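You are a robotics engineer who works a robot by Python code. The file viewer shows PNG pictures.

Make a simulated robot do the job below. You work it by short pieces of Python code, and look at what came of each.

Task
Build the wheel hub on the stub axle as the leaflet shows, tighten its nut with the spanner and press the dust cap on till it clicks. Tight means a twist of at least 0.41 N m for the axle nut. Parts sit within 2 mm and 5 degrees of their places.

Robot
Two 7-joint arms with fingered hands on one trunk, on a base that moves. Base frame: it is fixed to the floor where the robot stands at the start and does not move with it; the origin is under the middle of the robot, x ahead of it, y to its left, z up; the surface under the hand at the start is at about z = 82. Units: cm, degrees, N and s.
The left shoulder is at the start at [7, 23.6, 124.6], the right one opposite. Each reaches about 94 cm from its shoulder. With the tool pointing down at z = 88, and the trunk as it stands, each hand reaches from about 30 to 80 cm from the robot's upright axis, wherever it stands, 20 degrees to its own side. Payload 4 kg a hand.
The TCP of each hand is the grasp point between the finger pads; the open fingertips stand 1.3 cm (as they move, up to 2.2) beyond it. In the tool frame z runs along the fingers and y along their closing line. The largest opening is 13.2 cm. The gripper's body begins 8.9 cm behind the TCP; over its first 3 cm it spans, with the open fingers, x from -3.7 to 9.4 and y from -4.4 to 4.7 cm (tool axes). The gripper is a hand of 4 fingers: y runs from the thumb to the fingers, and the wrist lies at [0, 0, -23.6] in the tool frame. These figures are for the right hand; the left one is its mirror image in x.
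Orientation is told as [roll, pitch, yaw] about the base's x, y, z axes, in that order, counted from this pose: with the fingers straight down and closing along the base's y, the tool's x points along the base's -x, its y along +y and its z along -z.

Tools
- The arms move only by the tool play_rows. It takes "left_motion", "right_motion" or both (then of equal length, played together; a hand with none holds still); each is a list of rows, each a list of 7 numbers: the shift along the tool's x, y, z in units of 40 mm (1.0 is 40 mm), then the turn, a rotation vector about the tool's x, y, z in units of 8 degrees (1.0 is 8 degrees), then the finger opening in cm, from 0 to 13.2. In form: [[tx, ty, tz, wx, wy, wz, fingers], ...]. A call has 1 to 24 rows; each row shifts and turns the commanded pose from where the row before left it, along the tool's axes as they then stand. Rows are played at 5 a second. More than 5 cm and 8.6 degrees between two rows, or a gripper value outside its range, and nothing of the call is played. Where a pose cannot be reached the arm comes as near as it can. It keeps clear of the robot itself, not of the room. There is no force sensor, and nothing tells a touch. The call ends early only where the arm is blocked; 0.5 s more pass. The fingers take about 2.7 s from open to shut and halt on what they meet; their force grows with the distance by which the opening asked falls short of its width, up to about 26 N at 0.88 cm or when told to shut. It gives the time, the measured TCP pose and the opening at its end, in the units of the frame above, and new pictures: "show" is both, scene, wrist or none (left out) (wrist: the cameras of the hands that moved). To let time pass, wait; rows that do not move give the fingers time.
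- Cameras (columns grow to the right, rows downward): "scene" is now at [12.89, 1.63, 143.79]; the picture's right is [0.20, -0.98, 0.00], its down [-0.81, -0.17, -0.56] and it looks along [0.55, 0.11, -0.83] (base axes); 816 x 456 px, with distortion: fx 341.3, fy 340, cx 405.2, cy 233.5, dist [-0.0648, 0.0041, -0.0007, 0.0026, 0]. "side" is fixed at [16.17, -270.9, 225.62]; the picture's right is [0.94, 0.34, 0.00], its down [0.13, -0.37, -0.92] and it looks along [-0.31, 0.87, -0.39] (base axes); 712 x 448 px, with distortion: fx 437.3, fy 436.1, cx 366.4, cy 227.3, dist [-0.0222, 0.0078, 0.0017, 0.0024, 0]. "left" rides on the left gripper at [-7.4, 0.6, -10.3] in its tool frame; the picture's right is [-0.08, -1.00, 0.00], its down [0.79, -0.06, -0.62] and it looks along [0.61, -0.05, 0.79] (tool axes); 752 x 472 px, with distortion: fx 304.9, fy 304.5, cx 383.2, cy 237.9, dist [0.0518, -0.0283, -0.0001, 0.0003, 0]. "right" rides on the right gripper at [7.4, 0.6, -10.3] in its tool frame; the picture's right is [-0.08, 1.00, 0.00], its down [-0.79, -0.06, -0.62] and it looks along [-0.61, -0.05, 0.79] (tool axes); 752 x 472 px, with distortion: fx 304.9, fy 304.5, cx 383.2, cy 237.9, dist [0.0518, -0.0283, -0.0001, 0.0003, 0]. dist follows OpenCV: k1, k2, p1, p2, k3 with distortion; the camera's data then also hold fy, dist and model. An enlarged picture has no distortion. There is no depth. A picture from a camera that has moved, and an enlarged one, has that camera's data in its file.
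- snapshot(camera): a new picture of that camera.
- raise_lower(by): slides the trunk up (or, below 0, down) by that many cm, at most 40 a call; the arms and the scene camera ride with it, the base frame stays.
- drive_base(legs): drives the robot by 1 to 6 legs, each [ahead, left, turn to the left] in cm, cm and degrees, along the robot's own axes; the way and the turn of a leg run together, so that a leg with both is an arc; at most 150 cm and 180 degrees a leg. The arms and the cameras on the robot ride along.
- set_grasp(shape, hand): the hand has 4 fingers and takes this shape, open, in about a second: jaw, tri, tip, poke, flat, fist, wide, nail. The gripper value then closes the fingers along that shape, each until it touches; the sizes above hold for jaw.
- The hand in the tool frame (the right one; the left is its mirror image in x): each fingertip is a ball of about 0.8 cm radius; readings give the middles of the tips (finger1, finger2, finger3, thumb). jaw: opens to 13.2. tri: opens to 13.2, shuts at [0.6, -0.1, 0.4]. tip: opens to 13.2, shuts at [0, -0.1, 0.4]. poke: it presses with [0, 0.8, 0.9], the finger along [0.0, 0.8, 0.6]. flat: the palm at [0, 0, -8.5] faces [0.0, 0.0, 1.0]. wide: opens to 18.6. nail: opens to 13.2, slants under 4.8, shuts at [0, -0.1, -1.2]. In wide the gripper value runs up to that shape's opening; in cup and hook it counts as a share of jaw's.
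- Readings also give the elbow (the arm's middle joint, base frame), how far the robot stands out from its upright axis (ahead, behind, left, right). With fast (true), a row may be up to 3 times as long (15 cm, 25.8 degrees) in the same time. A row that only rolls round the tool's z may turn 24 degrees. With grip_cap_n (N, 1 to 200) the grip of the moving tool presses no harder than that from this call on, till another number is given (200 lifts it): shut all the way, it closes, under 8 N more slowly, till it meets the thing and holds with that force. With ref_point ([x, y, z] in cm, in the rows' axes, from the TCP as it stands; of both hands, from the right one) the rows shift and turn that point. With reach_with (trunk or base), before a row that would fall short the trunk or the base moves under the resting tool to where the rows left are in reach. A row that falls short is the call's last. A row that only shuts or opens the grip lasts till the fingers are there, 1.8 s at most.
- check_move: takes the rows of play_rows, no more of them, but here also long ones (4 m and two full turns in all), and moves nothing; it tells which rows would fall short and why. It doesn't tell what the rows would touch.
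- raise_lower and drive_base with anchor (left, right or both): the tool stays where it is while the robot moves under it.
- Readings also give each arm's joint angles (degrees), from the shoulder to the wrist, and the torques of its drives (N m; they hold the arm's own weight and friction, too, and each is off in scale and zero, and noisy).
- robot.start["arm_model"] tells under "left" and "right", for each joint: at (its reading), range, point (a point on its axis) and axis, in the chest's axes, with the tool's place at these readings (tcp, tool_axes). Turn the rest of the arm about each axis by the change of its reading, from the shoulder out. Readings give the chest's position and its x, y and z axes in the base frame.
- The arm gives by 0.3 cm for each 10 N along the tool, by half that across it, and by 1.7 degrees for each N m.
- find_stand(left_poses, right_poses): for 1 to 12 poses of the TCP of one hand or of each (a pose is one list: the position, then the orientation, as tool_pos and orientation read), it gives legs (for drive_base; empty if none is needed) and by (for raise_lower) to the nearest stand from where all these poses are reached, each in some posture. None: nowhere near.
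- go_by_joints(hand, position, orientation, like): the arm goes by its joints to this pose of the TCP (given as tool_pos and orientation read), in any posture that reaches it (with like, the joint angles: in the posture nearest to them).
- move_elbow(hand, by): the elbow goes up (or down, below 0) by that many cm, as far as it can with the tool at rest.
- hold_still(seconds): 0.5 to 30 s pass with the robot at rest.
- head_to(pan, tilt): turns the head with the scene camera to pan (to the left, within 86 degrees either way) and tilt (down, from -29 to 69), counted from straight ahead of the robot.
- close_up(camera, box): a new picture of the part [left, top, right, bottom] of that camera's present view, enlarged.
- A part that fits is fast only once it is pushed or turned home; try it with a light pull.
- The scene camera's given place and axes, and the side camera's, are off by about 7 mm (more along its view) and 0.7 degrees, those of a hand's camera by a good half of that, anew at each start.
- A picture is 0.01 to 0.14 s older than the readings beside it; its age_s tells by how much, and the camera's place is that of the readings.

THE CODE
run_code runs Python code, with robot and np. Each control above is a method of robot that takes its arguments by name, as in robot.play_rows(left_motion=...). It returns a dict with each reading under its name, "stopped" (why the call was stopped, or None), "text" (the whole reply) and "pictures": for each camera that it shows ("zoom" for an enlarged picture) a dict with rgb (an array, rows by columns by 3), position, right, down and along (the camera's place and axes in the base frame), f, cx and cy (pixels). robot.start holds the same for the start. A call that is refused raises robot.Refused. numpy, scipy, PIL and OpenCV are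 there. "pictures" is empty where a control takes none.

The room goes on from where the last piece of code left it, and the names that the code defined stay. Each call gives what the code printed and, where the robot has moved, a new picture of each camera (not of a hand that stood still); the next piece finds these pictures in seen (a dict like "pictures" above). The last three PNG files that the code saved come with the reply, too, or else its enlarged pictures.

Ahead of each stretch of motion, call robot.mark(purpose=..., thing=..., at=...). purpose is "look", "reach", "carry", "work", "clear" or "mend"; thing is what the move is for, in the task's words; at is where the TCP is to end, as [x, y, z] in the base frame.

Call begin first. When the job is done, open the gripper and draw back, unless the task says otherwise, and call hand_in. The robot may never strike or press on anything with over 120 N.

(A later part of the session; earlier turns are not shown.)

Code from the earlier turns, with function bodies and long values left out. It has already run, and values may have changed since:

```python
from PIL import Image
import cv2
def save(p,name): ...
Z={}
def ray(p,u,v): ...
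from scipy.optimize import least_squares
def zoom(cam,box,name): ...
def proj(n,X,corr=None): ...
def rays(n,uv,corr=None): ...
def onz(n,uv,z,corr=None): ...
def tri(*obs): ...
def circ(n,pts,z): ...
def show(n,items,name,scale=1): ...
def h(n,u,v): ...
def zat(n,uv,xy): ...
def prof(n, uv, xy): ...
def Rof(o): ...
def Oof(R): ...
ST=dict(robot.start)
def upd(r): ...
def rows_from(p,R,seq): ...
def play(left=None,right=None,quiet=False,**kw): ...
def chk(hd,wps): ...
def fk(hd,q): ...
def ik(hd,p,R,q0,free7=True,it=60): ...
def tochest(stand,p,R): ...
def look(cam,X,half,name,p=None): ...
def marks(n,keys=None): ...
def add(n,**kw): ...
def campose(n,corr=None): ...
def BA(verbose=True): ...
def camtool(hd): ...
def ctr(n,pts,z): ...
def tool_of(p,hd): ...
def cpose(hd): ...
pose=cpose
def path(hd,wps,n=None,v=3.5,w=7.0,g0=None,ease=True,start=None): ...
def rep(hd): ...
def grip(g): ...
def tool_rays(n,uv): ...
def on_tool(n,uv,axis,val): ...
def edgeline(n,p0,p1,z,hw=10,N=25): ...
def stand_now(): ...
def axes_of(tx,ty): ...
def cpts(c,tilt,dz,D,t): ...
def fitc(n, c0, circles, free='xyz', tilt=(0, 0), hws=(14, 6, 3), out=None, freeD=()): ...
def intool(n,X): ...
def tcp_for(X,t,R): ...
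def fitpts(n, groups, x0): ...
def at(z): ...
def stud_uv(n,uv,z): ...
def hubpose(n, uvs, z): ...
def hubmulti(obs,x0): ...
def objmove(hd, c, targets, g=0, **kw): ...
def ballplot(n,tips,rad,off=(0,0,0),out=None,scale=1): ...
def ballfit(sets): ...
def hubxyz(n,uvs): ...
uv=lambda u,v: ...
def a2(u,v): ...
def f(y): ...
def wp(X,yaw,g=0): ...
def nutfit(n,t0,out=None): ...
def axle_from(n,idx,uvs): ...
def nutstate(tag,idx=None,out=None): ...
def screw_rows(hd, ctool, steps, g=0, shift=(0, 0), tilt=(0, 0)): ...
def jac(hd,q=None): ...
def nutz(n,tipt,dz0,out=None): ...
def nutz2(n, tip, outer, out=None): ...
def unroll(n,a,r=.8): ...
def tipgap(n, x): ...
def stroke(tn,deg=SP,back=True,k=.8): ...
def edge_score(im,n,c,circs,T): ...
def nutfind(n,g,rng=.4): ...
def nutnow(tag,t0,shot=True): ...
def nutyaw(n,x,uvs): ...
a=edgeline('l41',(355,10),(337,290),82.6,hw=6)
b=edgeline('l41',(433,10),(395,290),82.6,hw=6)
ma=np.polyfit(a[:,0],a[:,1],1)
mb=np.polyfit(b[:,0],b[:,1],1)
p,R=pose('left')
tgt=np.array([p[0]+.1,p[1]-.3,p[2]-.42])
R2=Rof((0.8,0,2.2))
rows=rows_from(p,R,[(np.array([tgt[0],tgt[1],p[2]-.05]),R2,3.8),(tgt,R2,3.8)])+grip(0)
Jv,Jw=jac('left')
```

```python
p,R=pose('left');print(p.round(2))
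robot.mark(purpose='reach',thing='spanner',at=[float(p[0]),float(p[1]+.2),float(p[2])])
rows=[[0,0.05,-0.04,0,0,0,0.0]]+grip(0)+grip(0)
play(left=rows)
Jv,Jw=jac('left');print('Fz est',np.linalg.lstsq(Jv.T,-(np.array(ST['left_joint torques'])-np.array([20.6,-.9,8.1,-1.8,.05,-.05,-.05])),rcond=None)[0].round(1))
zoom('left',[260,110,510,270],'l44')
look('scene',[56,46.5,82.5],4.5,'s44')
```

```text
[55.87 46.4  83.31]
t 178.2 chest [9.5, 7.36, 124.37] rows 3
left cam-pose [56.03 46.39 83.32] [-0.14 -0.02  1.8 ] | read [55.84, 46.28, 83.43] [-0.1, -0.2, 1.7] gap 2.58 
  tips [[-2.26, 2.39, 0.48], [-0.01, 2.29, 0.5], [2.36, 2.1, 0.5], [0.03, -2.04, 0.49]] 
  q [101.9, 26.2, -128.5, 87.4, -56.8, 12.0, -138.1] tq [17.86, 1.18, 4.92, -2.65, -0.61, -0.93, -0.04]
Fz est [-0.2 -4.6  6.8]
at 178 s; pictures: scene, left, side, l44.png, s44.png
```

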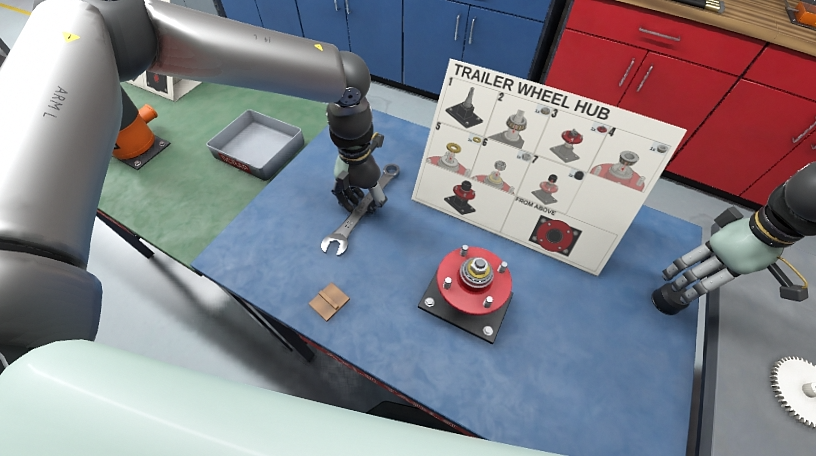

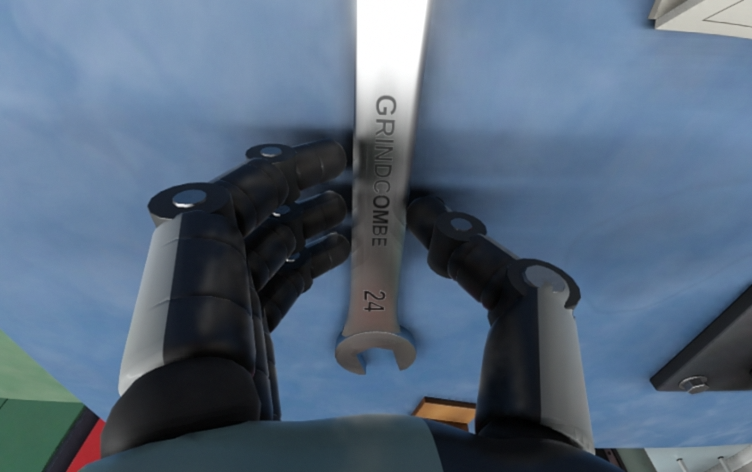

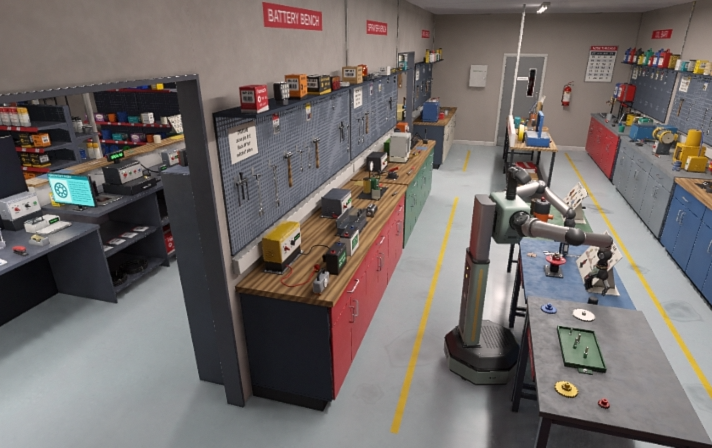

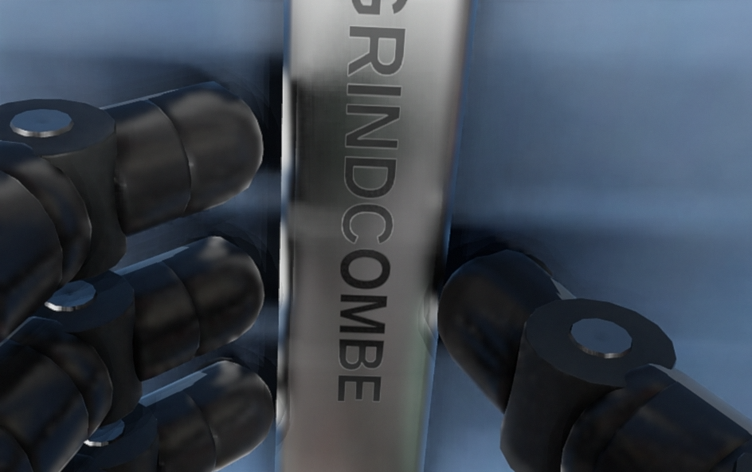

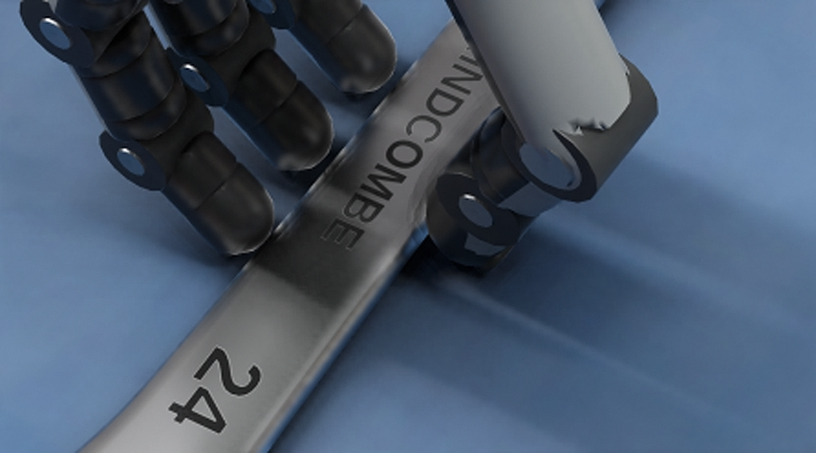

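```python
rows=[[0,0.0,-0.04,0,0,0,0.0]]+grip(0)*4
play(left=rows)
Jv,Jw=jac('left');print('Fz est',np.linalg.lstsq(Jv.T,-(np.array(ST['left_joint torques'])-np.array([20.6,-.9,8.1,-1.8,.05,-.05,-.05])),rcond=None)[0].round(1))
zoom('left',[260,110,510,270],'l45')
look('scene',[56,46.5,82.5],4.5,'s45')
```

```text
t 179.5 chest [9.46, 7.36, 124.37] rows 5
left cam-pose [56.15 46.56 83.66] [ 0.46 -0.23  2.01] | read [55.97, 46.37, 83.68] [0.4, -0.3, 1.9] gap 1.92 
  tips [[-2.31, 1.66, 0.35], [0.01, 1.48, 0.29], [2.3, 1.47, 0.38], [-0.06, -1.16, 0.08]] 
  q [102.3, 26.2, -128.5, 87.6, -57.3, 11.7, -137.8] tq [14.95, 0.0, 4.88, -1.21, 0.07, -0.27, -0.14]
Fz est [-0.2 -1.5 11.6]
at 180 s; pictures: scene, left, side, l45.png, s45.png
```

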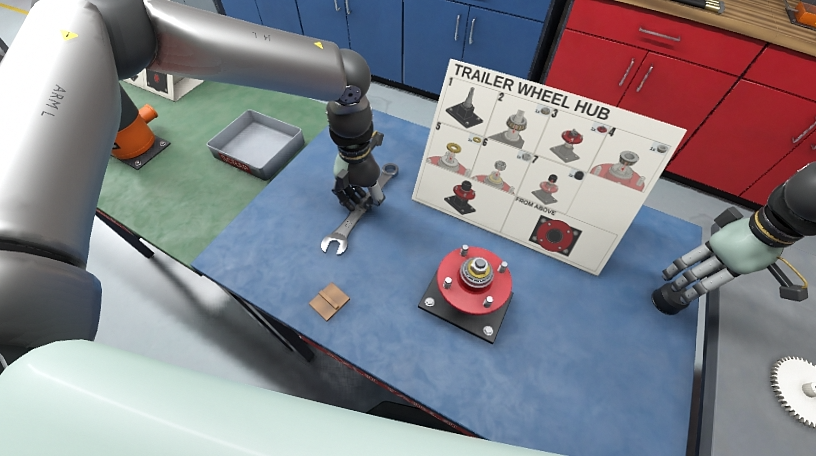

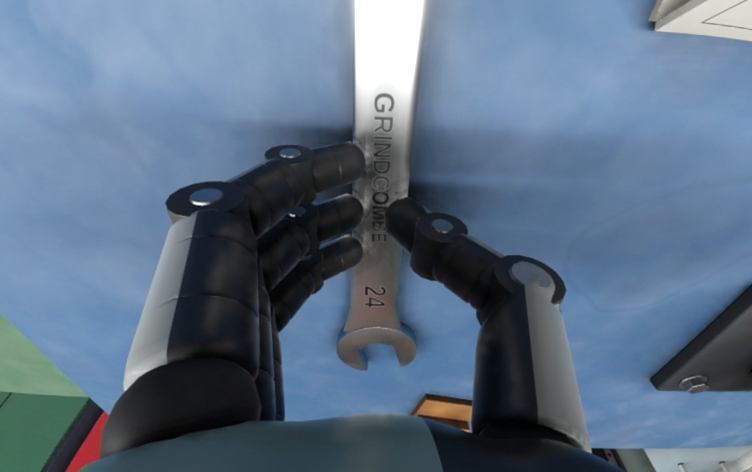

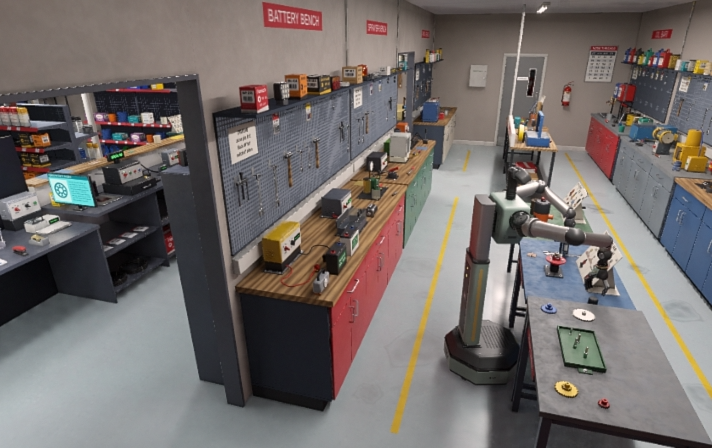

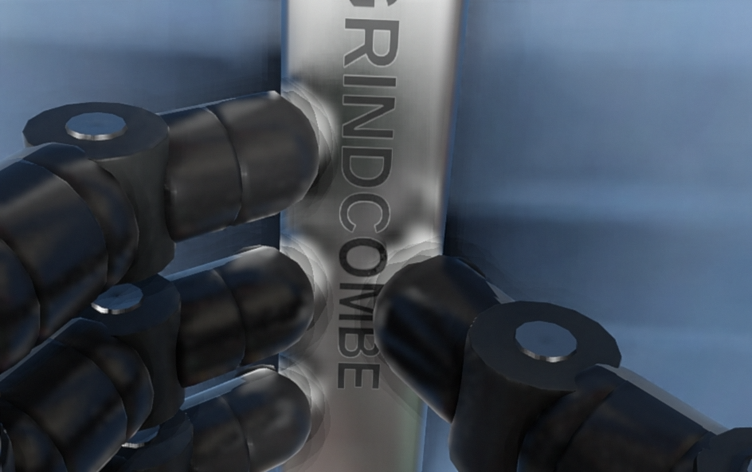

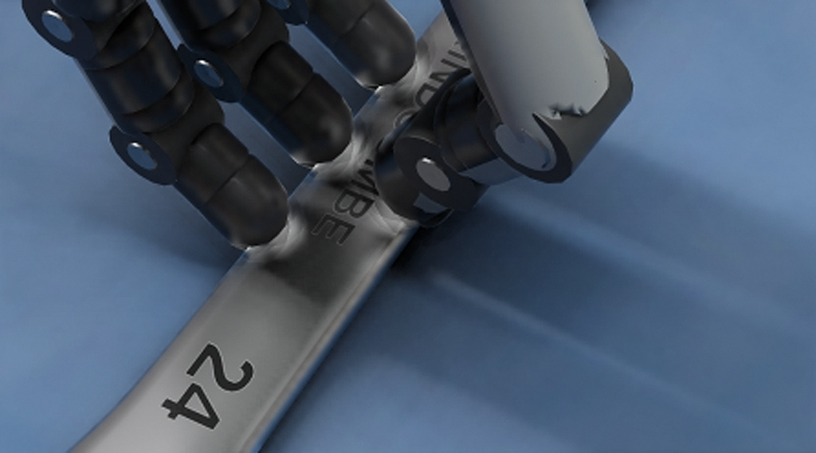

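```python
def enh(n,box,scale,name,gamma=.55):
    im=Z[n]['rgb'].astype(float)/255;im=(im**gamma*255).astype(np.uint8)[box[1]:box[3],box[0]:box[2]]
    im=cv2.resize(im,None,fx=scale,fy=scale,interpolation=cv2.INTER_CUBIC);Image.fromarray(im).save(name)
enh('l43',(120,40,640,472),2,'a.png');enh('s43',(130,0,580,330),2.5,'b.png')
enh('l39',(0,60,752,472),1.3,'c.png')
```

```text
at 180 s; pictures: a.png, b.png, c.png
```

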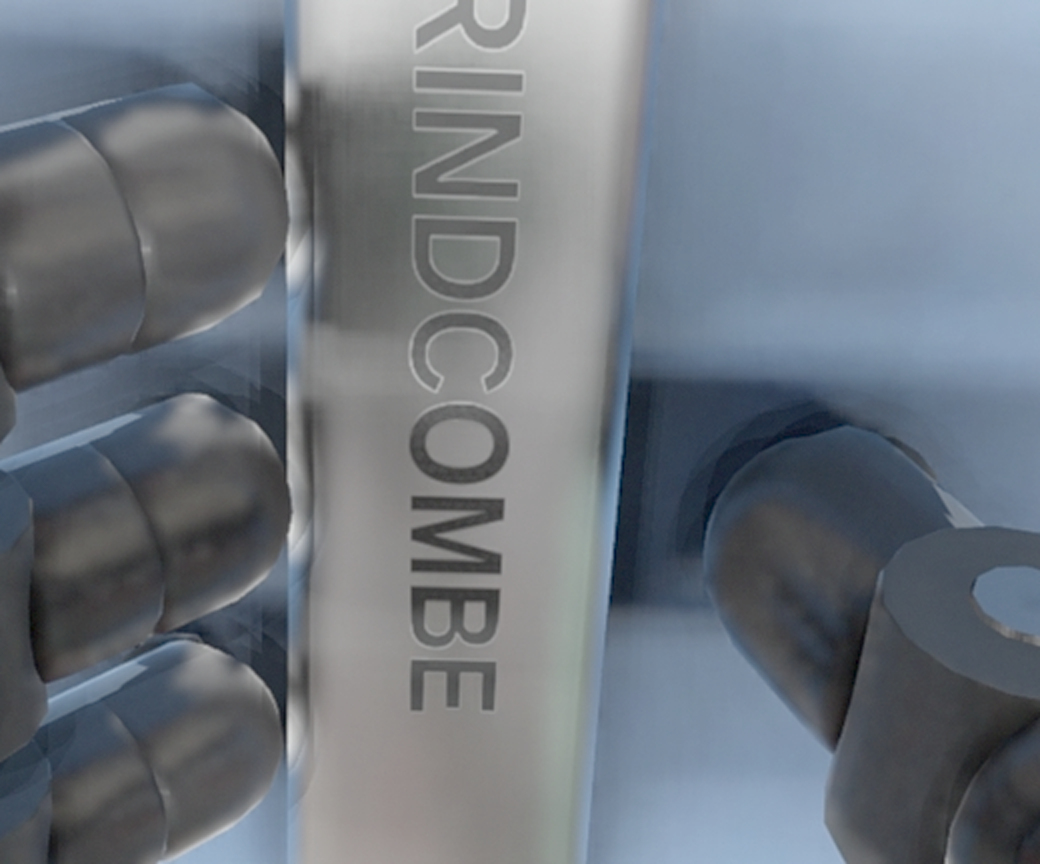

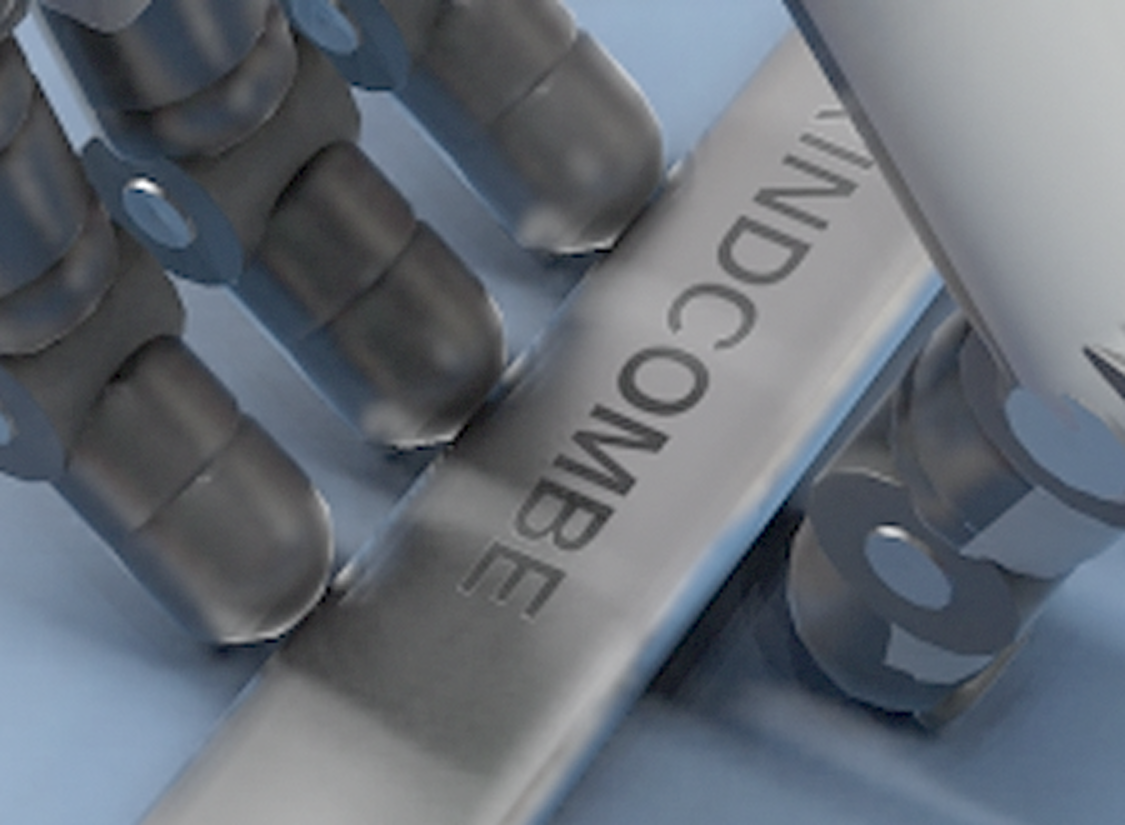

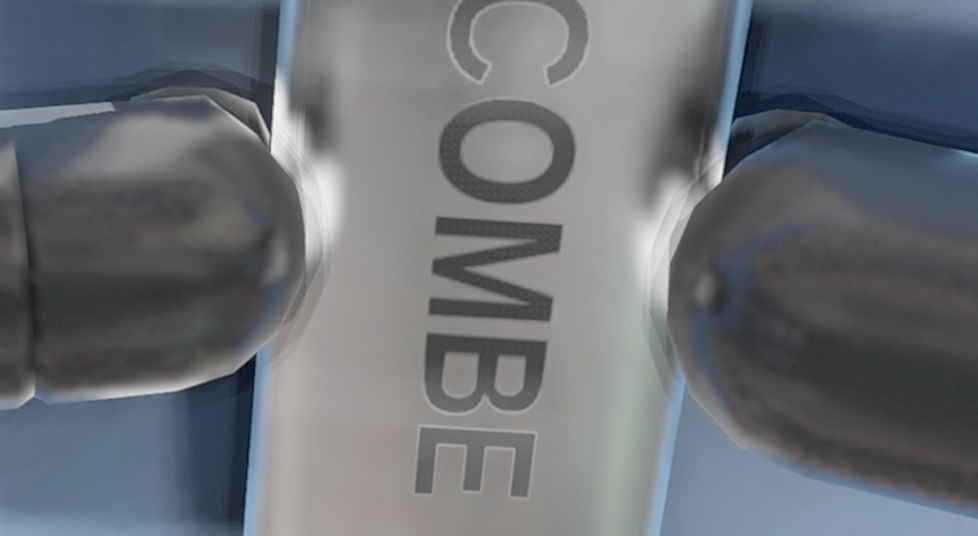

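```python
def sph(obs,g,r=None):
    Rs=[rays(n,np.array(uv,float)) for n,uv in obs]
    def f(x):
        return np.concatenate([np.linalg.norm(np.cross(x[:3]-o,d/np.linalg.norm(d,axis=1,keepdims=True)),axis=1)-(r or x[3]) for o,d in Rs])
    s=least_squares(f,np.r_[g,.8]);return s.x.round(2),np.abs(s.fun).max().round(3)
A=lambda p:np.array(p,float)/2+[120,40];B=lambda p:np.array(p,float)/2.5+[130,0]
for a,b in [((412,660),(493,540)),((497,661),(566,573)),((494,713),(533,620)),((410,710),(458,588)),((412,497),(597,403)),((505,500),(668,438)),((410,573),(552,463)),((501,575),(626,497))]:
    print(tri(('l43',*A(a)),('s43',*B(b))))
F={'A':([(240,115),(272,165),(287,215),(275,270),(250,297)],[(655,115),(663,160),(655,195),(615,243),(565,252)],(58.3,48.5,82.9)),
'B':([(250,420),(280,465),(290,510),(280,555),(245,595)],[(495,310),(503,355),(492,395),(455,437),(400,447)],(56,48.5,82.9)),
'C':([(245,668),(272,705),(280,745),(270,785),(235,820)],[(325,510),(332,550),(322,595),(280,635),(230,643)],(53.7,48.4,82.9)),
'T':([(850,427),(790,440),(745,472),(715,515),(705,560),(715,610)],[(795,540),(788,580),(798,630),(830,680),(880,708)],(56,43.8,82.9))}
for k,(a,b,g) in F.items():
    print(k,sph([('l43',A(a)),('s43',B(b))],g),sph([('l43',A(a)),('s43',B(b))],g,.8 if k!='T' else .9))
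print(tool_of(Z['l43'],'left')[0])
enh('s39',(200,60,580,320),2.8,'b.png')
```

```text
(array([54.78, 46.77, 82.75]), [0.05, 0.05])
(array([54.84, 46.1 , 82.74]), [0.04, 0.04])
(array([54.32, 46.06, 82.74]), [0.03, 0.03])
(array([54.26, 46.74, 82.73]), [0.04, 0.04])
(array([56.31, 46.88, 82.79]), [0.04, 0.04])
(array([56.34, 46.21, 82.76]), [0.04, 0.04])
(array([55.64, 46.84, 82.78]), [0.03, 0.03])
(array([55.68, 46.15, 82.76]), [0.03, 0.03])
A (array([58.29, 48.63, 82.7 ,  0.76]), np.float64(0.049)) (array([58.29, 48.68, 82.71,  0.8 ]), np.float64(0.043))
B (array([55.98, 48.53, 82.7 ,  0.77]), np.float64(0.066)) (array([55.98, 48.56, 82.71,  0.8 ]), np.float64(0.06))
C (array([53.68, 48.48, 82.66,  0.74]), np.float64(0.034)) (array([53.68, 48.56, 82.67,  0.8 ]), np.float64(0.034))
T (array([56.14, 43.59, 82.96,  1.06]), np.float64(0.045)) (array([56.1 , 43.75, 82.73,  0.8 ]), np.float64(0.091))
[55.87306902 46.39525113 83.30834171]
at 180 s; pictures: b.png
```

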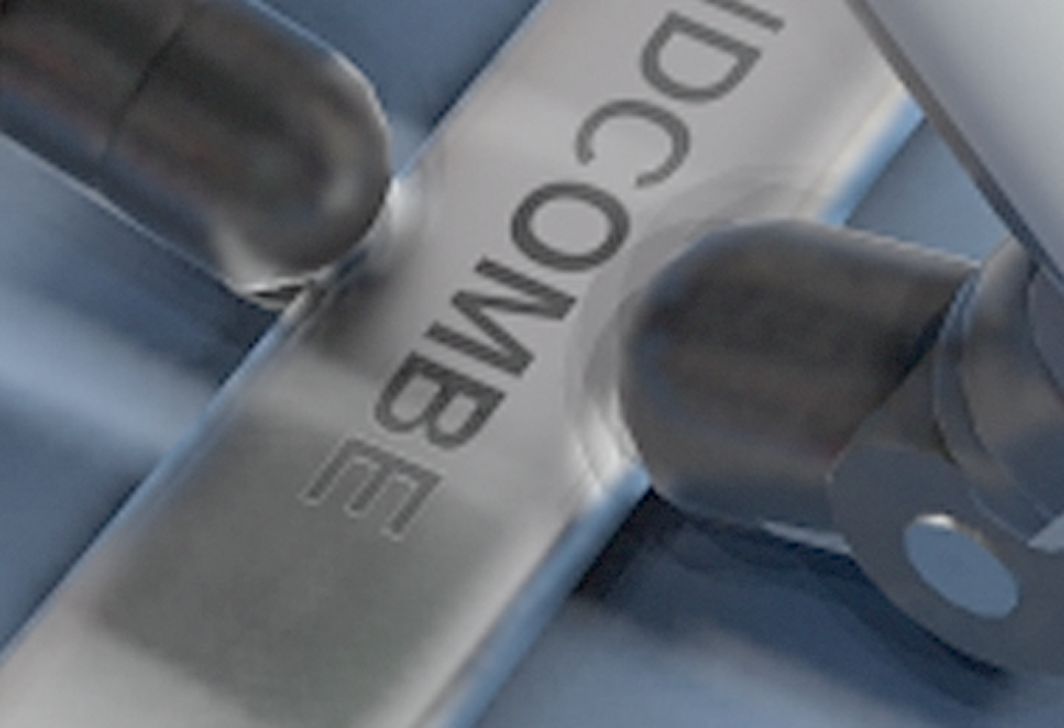

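```python
C=lambda p:np.array(p,float)/1.3+[0,60];D=lambda p:np.array(p,float)/2.8+[200,60]
for a,b in [((417,425),(345,437)),((537,433),(443,477)),((529,499),(405,541)),((415,495),(301,498)),((436,218),(483,258)),((562,226),(577,300)),((428,312),(421,338)),((551,322),(520,380))]:
    print(tri(('l39',*C(a)),('s39',*D(b))))
print('F',sph([('l39',C([(262,140),(290,180),(305,235),(298,290),(275,335),(235,368)])),('s39',D([(340,57),(372,92),(388,140),(388,195),(365,238),(320,270)]))],(56,48.3,83),.8))
print('T',sph([('l39',C([(770,140),(720,178),(685,222),(669,275),(670,335),(688,390),(740,445)])),('s39',D([(750,222),(690,240),(645,285),(622,340),(618,405),(640,470)]))],(56,44.6,83),.9))
print('T',sph([('l39',C([(770,140),(720,178),(685,222),(669,275),(670,335),(688,390),(740,445)])),('s39',D([(750,222),(690,240),(645,285),(622,340),(618,405),(640,470)]))],(56,44.6,83)))
print(tool_of(Z['l39'],'left')[0])
enh('l45',(120,40,640,472),2,'a.png');enh('s45',(130,0,580,330),2.5,'b.png')
```

```text
(array([54.79, 46.73, 82.83]), [0.07, 0.07])
(array([54.85, 46.04, 82.85]), [0.07, 0.07])
(array([54.33, 45.98, 82.84]), [0.04, 0.04])
(array([54.26, 46.67, 82.85]), [0.06, 0.06])
(array([56.32, 46.83, 82.87]), [0.06, 0.06])
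(array([56.37, 46.15, 82.87]), [0.07, 0.07])
(array([55.64, 46.79, 82.84]), [0.07, 0.07])
(array([55.69, 46.09, 82.86]), [0.06, 0.06])
F (array([56.06, 48.3 , 83.11,  0.8 ]), np.float64(0.078))
T (array([56.32, 44.68, 83.22,  0.8 ]), np.float64(0.101))
T (array([56.33, 44.53, 83.23,  1.02]), np.float64(0.103))
[56.06045235 46.77720166 82.13058386]
at 180 s; pictures: a.png, b.png
```

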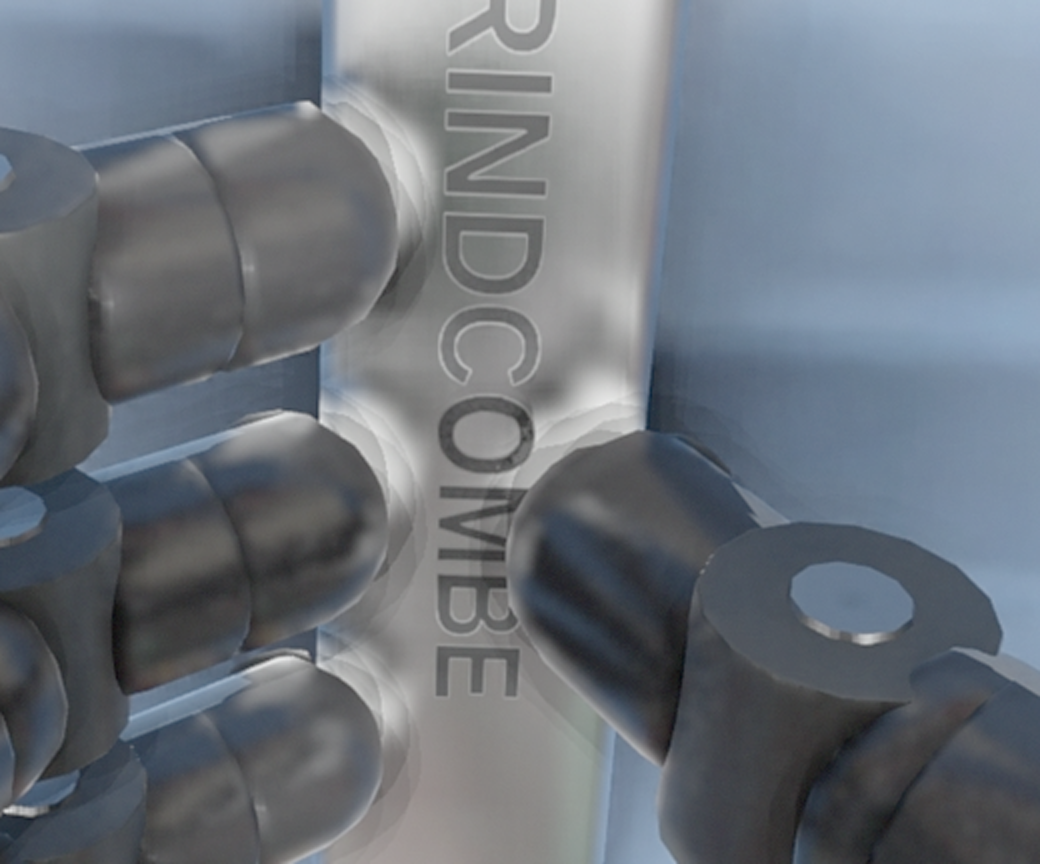

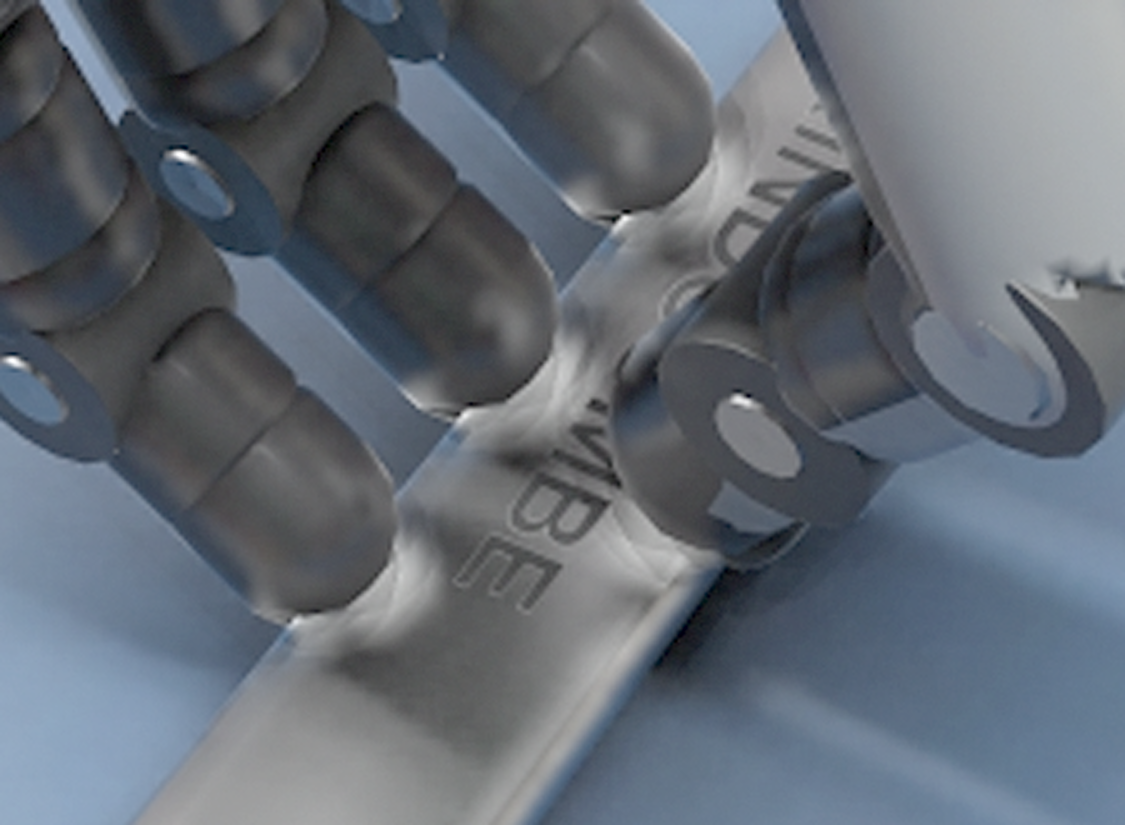

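```python
for a,b in [((438,645),(488,533)),((520,648),(561,568)),((517,698),(528,613)),((436,696),(453,581))]:
    print(tri(('l45',*A(a)),('s45',*B(b))))
F={'A':([(355,135),(385,180),(398,235),(388,285),(360,320)],[(690,45),(712,100),(712,150),(690,188),(650,208)],(58.3,48.5,82.9)),
'B':([(345,437),(375,475),(388,525),(380,570),(350,608)],[(530,235),(552,285),(553,335),(535,378),(495,403)],(56,48.5,82.9)),
'C':([(345,682),(372,715),(383,760),(372,800),(340,835)],[(370,445),(393,500),(393,550),(370,592),(330,610)],(53.7,48.4,82.9)),
'T':([(640,430),(585,443),(540,475),(512,520),(507,565),(520,612)],[(622,365),(612,420),(622,480),(660,528)],(56,44.8,83.2))}
for k,(a,b,g) in F.items():
    print(k,sph([('l45',A(a)),('s45',B(b))],g),sph([('l45',A(a)),('s45',B(b))],g,.8 if k!='T' else .9))
print(tool_of(Z['l45'],'left')[0])
look('scene',[45,45.6,82.4],3.5,'sa');look('scene',[68.4,47.4,82.4],3.5,'sb');look('side',[56,46.5,82.5],8,'sc')
```

```text
(array([54.87, 46.8 , 82.68]), [0.12, 0.12])
(array([54.91, 46.13, 82.66]), [0.12, 0.12])
(array([54.4 , 46.09, 82.67]), [0.11, 0.11])
(array([54.34, 46.76, 82.67]), [0.12, 0.12])
A (array([58.56, 48.05, 83.27,  0.71]), np.float64(0.146)) (array([58.53, 48.15, 83.28,  0.8 ]), np.float64(0.142))
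B (array([56.25, 47.97, 83.24,  0.73]), np.float64(0.145)) (array([56.23, 48.05, 83.24,  0.8 ]), np.float64(0.131))
C (array([53.95, 47.82, 83.16,  0.71]), np.float64(0.127)) (array([53.92, 47.93, 83.16,  0.8 ]), np.float64(0.12))
T (array([56.34, 45.07, 83.7 ,  1.27]), np.float64(0.138)) (array([56.29, 45.48, 83.29,  0.8 ]), np.float64(0.17))
[56.15381032 46.56454976 83.65561444]
at 180 s; pictures: sa.png, sb.png, sc.png
```

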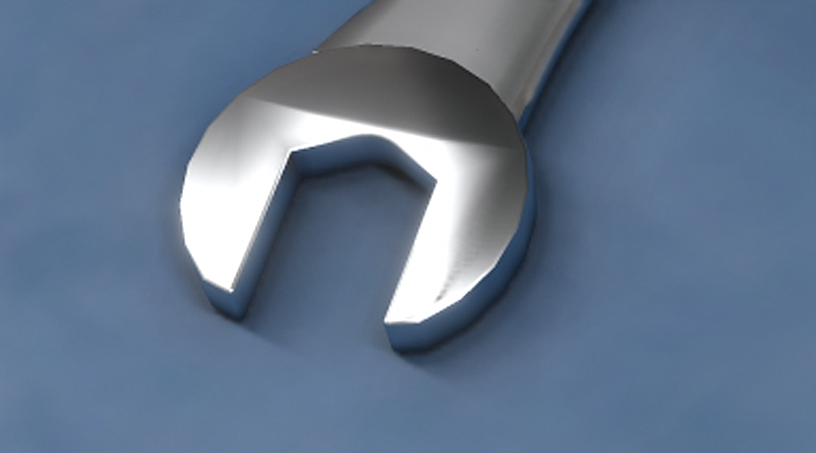

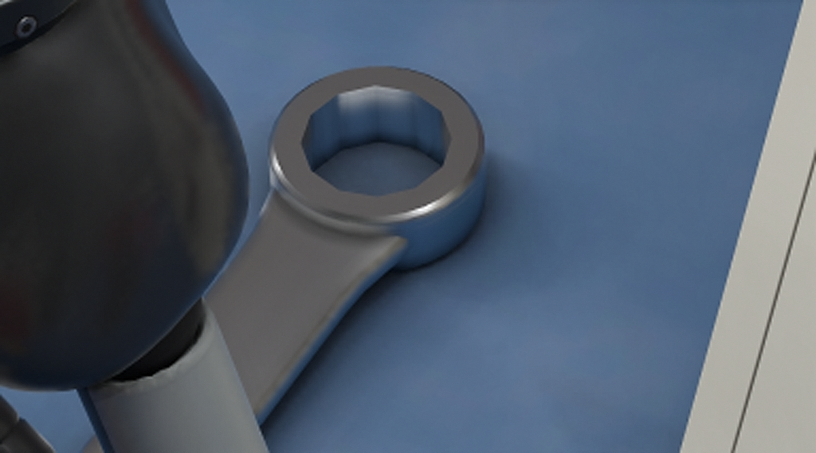

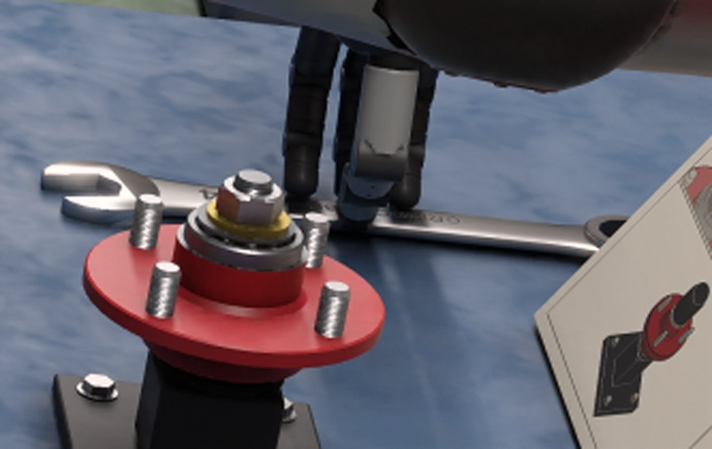

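```python
zoom('scene',[150,80,450,340],'sE')
zoom('scene',[180,200,300,300],'sF')
look('scene',[34.3,38.5,82.5],4,'sG')
```

```text
at 180 s; pictures: sE.png, sF.png, sG.png
```

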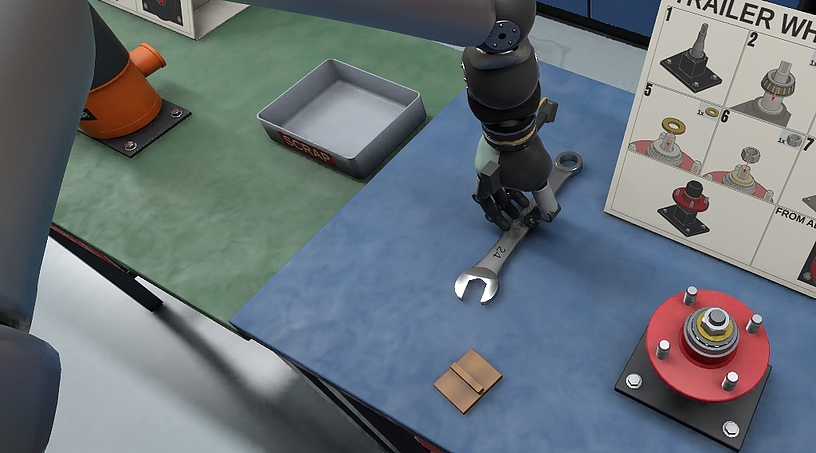

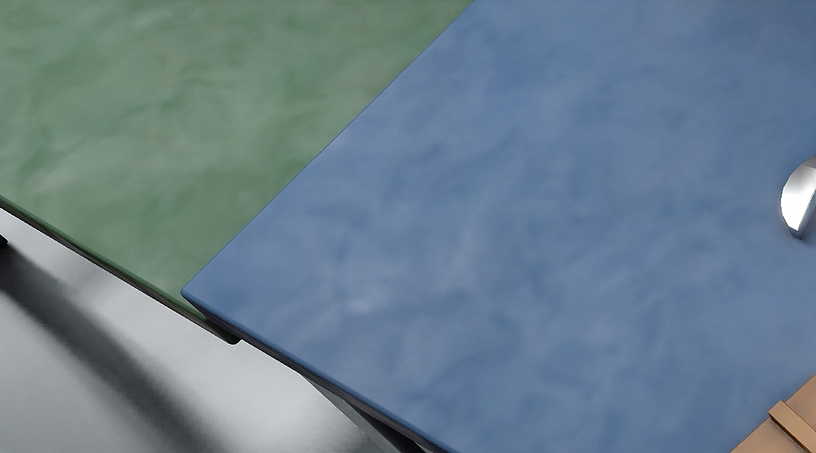

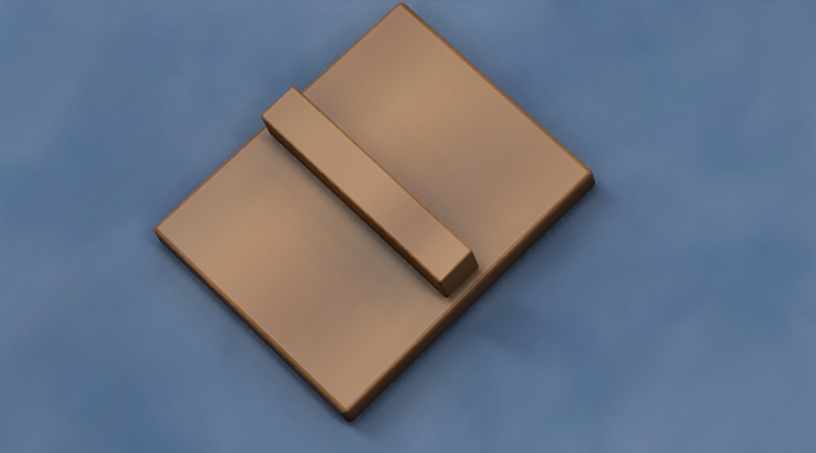

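```python
print('left edge',onz('sF',[(182,291),(300,173),(472,0)],81.97).round(1),onz('sE',[(370,182),(465,88)],81.97).round(1))
print('near edge',onz('sF',[(190,299),(300,362),(455,450)],81.97).round(1))
for z in (82,80,78,76): print(z,'green near edge',onz('sF',[(0,196),(232,338)],z).round(1).tolist(),'tray',onz('sE',[(365,180),(428,120)],z).round(1).tolist())
print('stand',onz('sG',[(402,3),(593,175),(347,413),(156,229)],82.5).round(1),'rib',onz('sG',[(293,88),(471,251),(443,281),(263,117)],83.2).round(1))
look('scene',[47,22,83],7,'sH')
```

```text
left edge [[24.7 68.4 82. ]
 [32.  68.9 82. ]
 [44.2 70.  82. ]] [[50.5 70.1 82. ]
 [74.1 71.8 82. ]]
near edge [[24.7 67.7 82. ]
 [25.2 60.9 82. ]
 [26.  51.9 82. ]]
82 green near edge [[23.4, 80.0, 82.0], [24.4, 64.4, 82.0]] tray [[50.4, 71.0, 82.0], [64.9, 71.8, 82.0]]
80 green near edge [[23.5, 82.2, 80.0], [24.5, 66.1, 80.0]] tray [[51.3, 72.9, 80.0], [66.3, 73.7, 80.0]]
78 green near edge [[23.6, 84.4, 78.0], [24.6, 67.8, 78.0]] tray [[52.3, 74.8, 78.0], [67.8, 75.6, 78.0]]
76 green near edge [[23.7, 86.6, 76.0], [24.7, 69.4, 76.0]] tray [[53.3, 76.7, 76.0], [69.2, 77.6, 76.0]]
stand [[37.6 40.6 82.5]
 [36.8 35.5 82.5]
 [31.  36.4 82.5]
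 [31.8 41.5 82.5]] rib [[35.  40.9 83.2]
 [34.3 36.2 83.2]
 [33.6 36.3 83.2]
 [34.3 41.  83.2]]
at 180 s; pictures: sH.png
```

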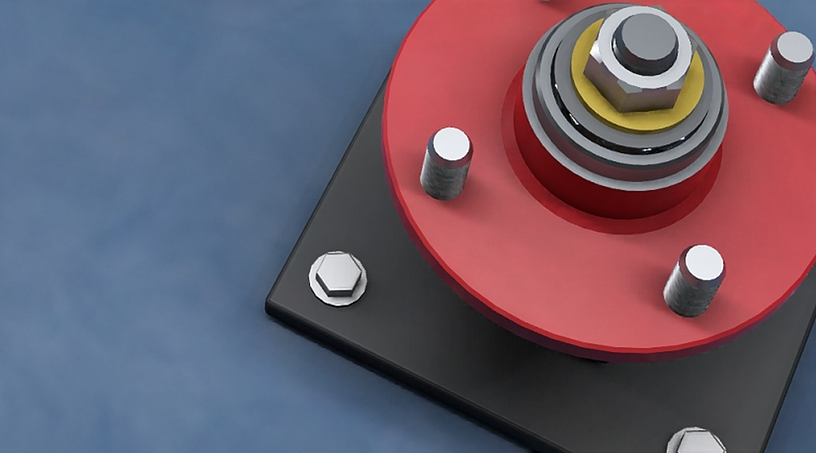

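```python
out=[(232,292),(204,278),(186,243),(180,207),(189,168),(207,130),(238,95),(275,70),(318,52),(365,44),(410,47),(452,62),(487,85),(513,116),(527,155),(527,195),(516,235),(495,267),(458,300),(418,321),(386,323)]
Q=onz('sa',out,82.78);print(Q[:,:2].round(2))
s=least_squares(lambda x:np.hypot(Q[:,0]-x[0],Q[:,1]-x[1])-x[2],[45,45.6,2.7]);print(s.x.round(2),s.fun.round(2))
print('jaw',onz('sa',[(232,292),(291,151),(372,134),(437,180),(386,323)],82.78).round(2))
print('bottom',[zat('sa',(*onz('sa',(386,323),82.78)[:2],),(398,351))] if False else '')
print('ring',onz('sb',[(377,67),(377,215),(272,145),(484,145)],83.25).round(2))
zoom('left',[300,300,460,400],'l46')
chk('left',[((44.9,45.9,84.4),(0,0,4),6),((44.9,45.9,83.3),(0,0,4),6),((33.2,38.4,85),(0,3,16),6),((44,41.6,83.5),(0,3,16),6)]);
```

```text
[[42.19 45.97]
 [42.15 46.51]
 [42.49 47.16]
 [42.95 47.67]
 [43.59 48.02]
 [44.3  48.24]
 [45.08 48.25]
 [45.77 48.06]
 [46.41 47.7 ]
 [46.94 47.15]
 [47.28 46.5 ]
 [47.41 45.75]
 [47.36 45.  ]
 [47.12 44.28]
 [46.65 43.64]
 [46.06 43.18]
 [45.38 42.88]
 [44.73 42.8 ]
 [43.95 42.91]
 [43.32 43.2 ]
 [43.03 43.6 ]]
[44.74 45.56  2.71] [-0.13  0.04  0.04  0.05  0.    0.01  0.   -0.01  0.    0.01  0.   -0.03
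 -0.03 -0.01 -0.01  0.    0.04  0.05  0.05  0.03 -0.11]
jaw [[42.19 45.97 82.78]
 [44.7  46.86 82.78]
 [45.64 45.97 82.78]
 [45.52 44.56 82.78]
 [43.03 43.6  82.78]]
bottom 
ring [[70.08 48.49 83.25]
 [66.96 46.42 83.25]
 [67.39 49.01 83.25]
 [69.47 45.73 83.25]]
every row is in reach
left fingertips at the last pose, as now bent (base frame): [[45.3, 43.8, 82.6], [43.2, 43.0, 82.8], [41.0, 42.4, 82.8], [43.9, 40.5, 83.0]]
at 180 s; pictures: scene, side, l46.png
```

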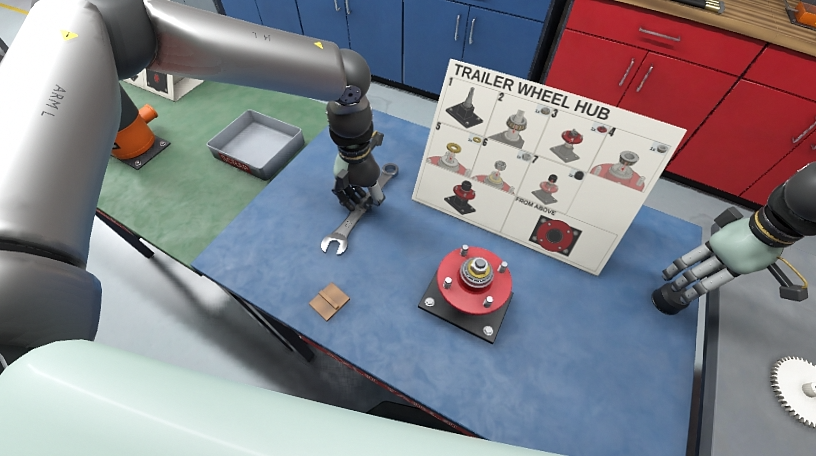

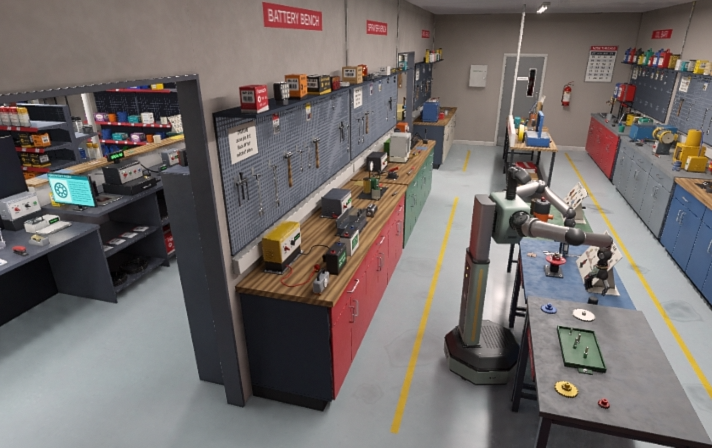

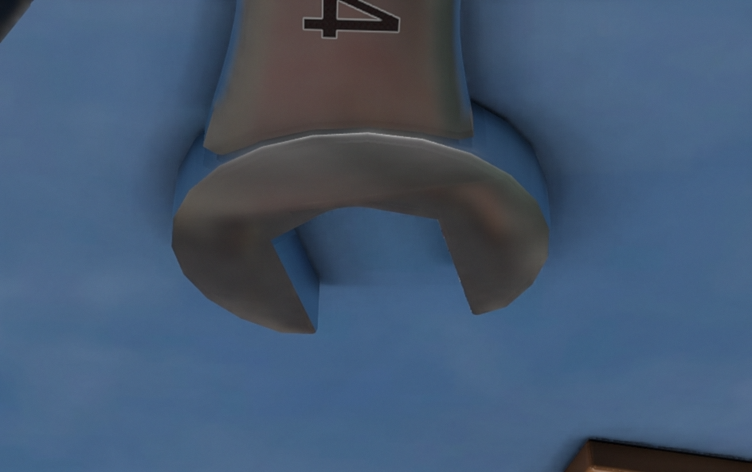

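```python
p,R=pose('left')
Rh=Rof((0.8,0,19));q=tcp_for((44.8,45.6,84.0),(-0.165,-0.24,0),Rh)
robot.mark(purpose='mend',thing='spanner',at=[float(v) for v in q])
rows=path('left',[((p[0],p[1],p[2]+.75),(0.4,0,2),3.2),((52,46.4,84.9),(0.5,0,8),5.2),((q[0]+.6,q[1]+.05,84.7),(0.8,0,18),6.2),(q,(0.8,0,19),6.2)],start=(p,R),g0=1.6,v=2.5)
play(left=rows)
zoom('left',[255,130,525,300],'l47')
look('scene',[44.8,45.6,82.7],4.5,'s47')
```

```text
t 181.9 chest [9.51, 7.55, 124.59] rows 9
left cam-pose [44.17 45.89 83.38] [ 0.85  0.26 18.89] | read [43.92, 45.84, 83.45] [0.7, 0.2, 18.9] gap 6.72 
  tips [[-2.36, 3.94, 0.5], [-0.03, 3.93, 0.45], [2.33, 3.85, 0.65], [0.04, -4.64, 0.35]] 
  q [101.6, 42.2, -124.8, 112.7, -62.6, -2.4, -114.6] tq [17.25, -1.72, 8.32, -0.18, -0.11, -0.12, -0.02]
at 182 s; pictures: scene, left, side, l47.png, s47.png
```

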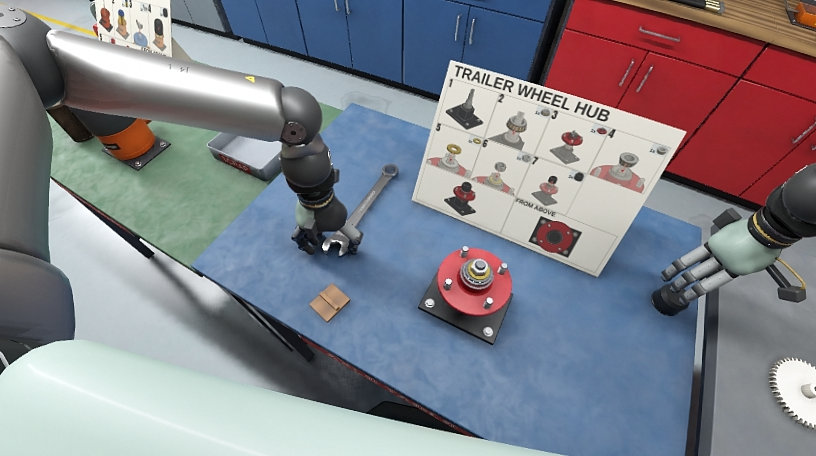

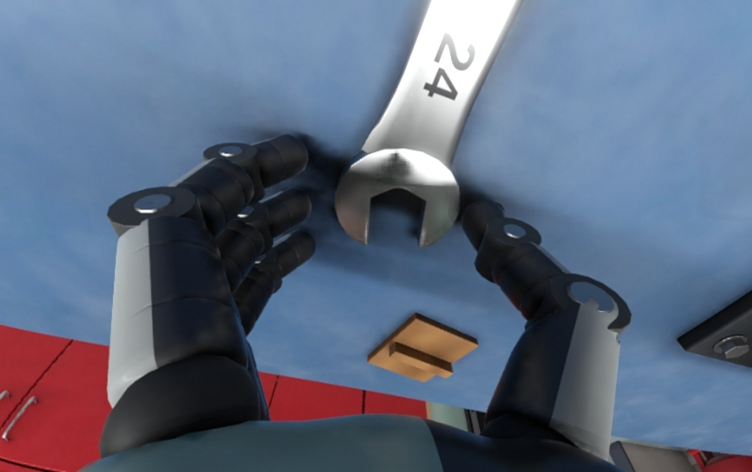

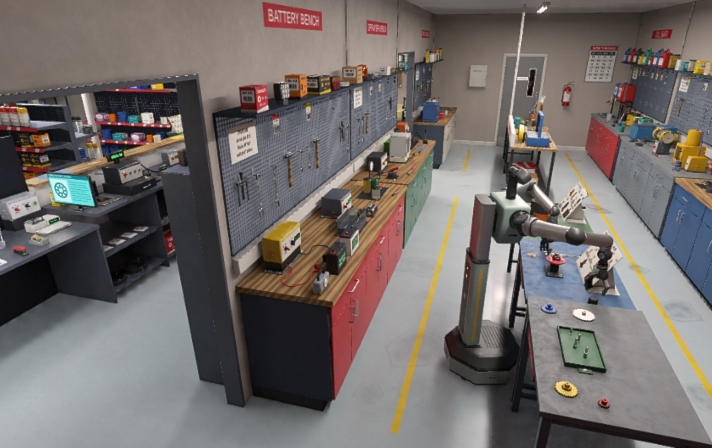

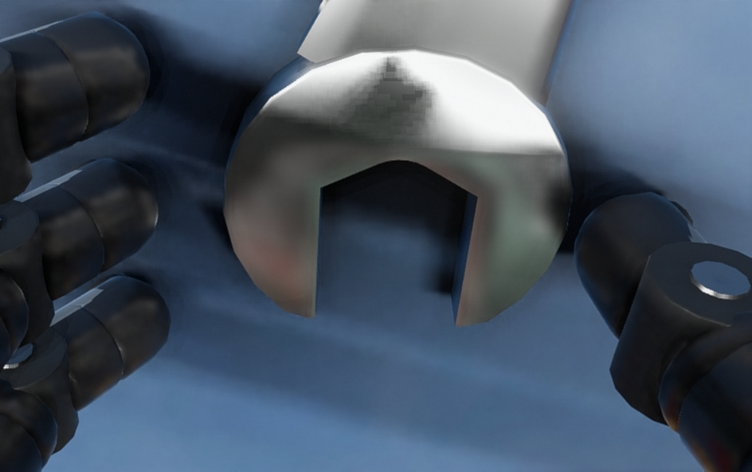

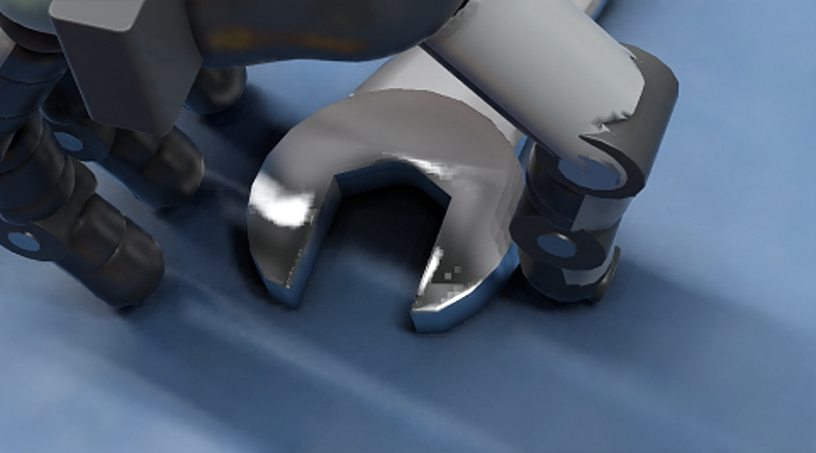

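```python
x=fitc('s47',np.array([44.74,45.56,82.78]),[(0,5.42,[(20,200)])],'xy',hws=(10,5,3),out='a.png')
xl=fitc('l47',np.array([44.8,45.6,82.78]),[(0,5.42,[(-50,110),(180,230)])],'xyz',hws=(20,8,3),out='b.png')
print('head in tool',intool('l47',xl[:3]))
for a,b in [((314,318),(289,287)),((321,187),(336,175)),((477,195),(450,199)),((458,325),(413,313))]: print(tri(('l47',*a),('s47',*b)))
print('B',sph([('l47',[(135,170),(152,192),(157,218),(150,242),(130,258)]),('s47',[(190,140),(202,160),(203,183),(190,202),(168,207)])],(43,49.7,82.7),.8))
print('C',sph([('l47',[(150,283),(165,300),(170,322),(162,345),(145,360)]),('s47',[(152,240),(163,262),(161,285),(145,302),(122,306)])],(40.8,48.9,82.7),.8))
print('T',sph([('l47',[(640,193),(610,200),(588,218),(577,245),(580,275)]),('s47',[(520,255),(524,277),(540,295),(565,302)])],(45.7,41.5,82.9),.93))
```

```text
s47 c [44.713 45.325 82.78 ] tilt [0. 0.] D [5.42] med 0.25 N 45
l47 c [44.87  45.267 82.635] tilt [0. 0.] D [5.42] med 0.44 N 54
head in tool [-0.464 -0.831  0.727]
(array([42.29, 45.72, 82.59]), [0.07, 0.07])
(array([44.8 , 46.59, 82.6 ]), [0.07, 0.07])
(array([45.61, 44.32, 82.57]), [0.1, 0.1])
(array([43.14, 43.34, 82.55]), [0.07, 0.07])
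B (array([43.02, 49.54, 82.66,  0.8 ]), np.float64(0.094))
C (array([40.88, 48.76, 82.59,  0.8 ]), np.float64(0.096))
T (array([45.74, 41.49, 82.67,  0.8 ]), np.float64(0.084))
at 182 s; pictures: a.png, b.png
```

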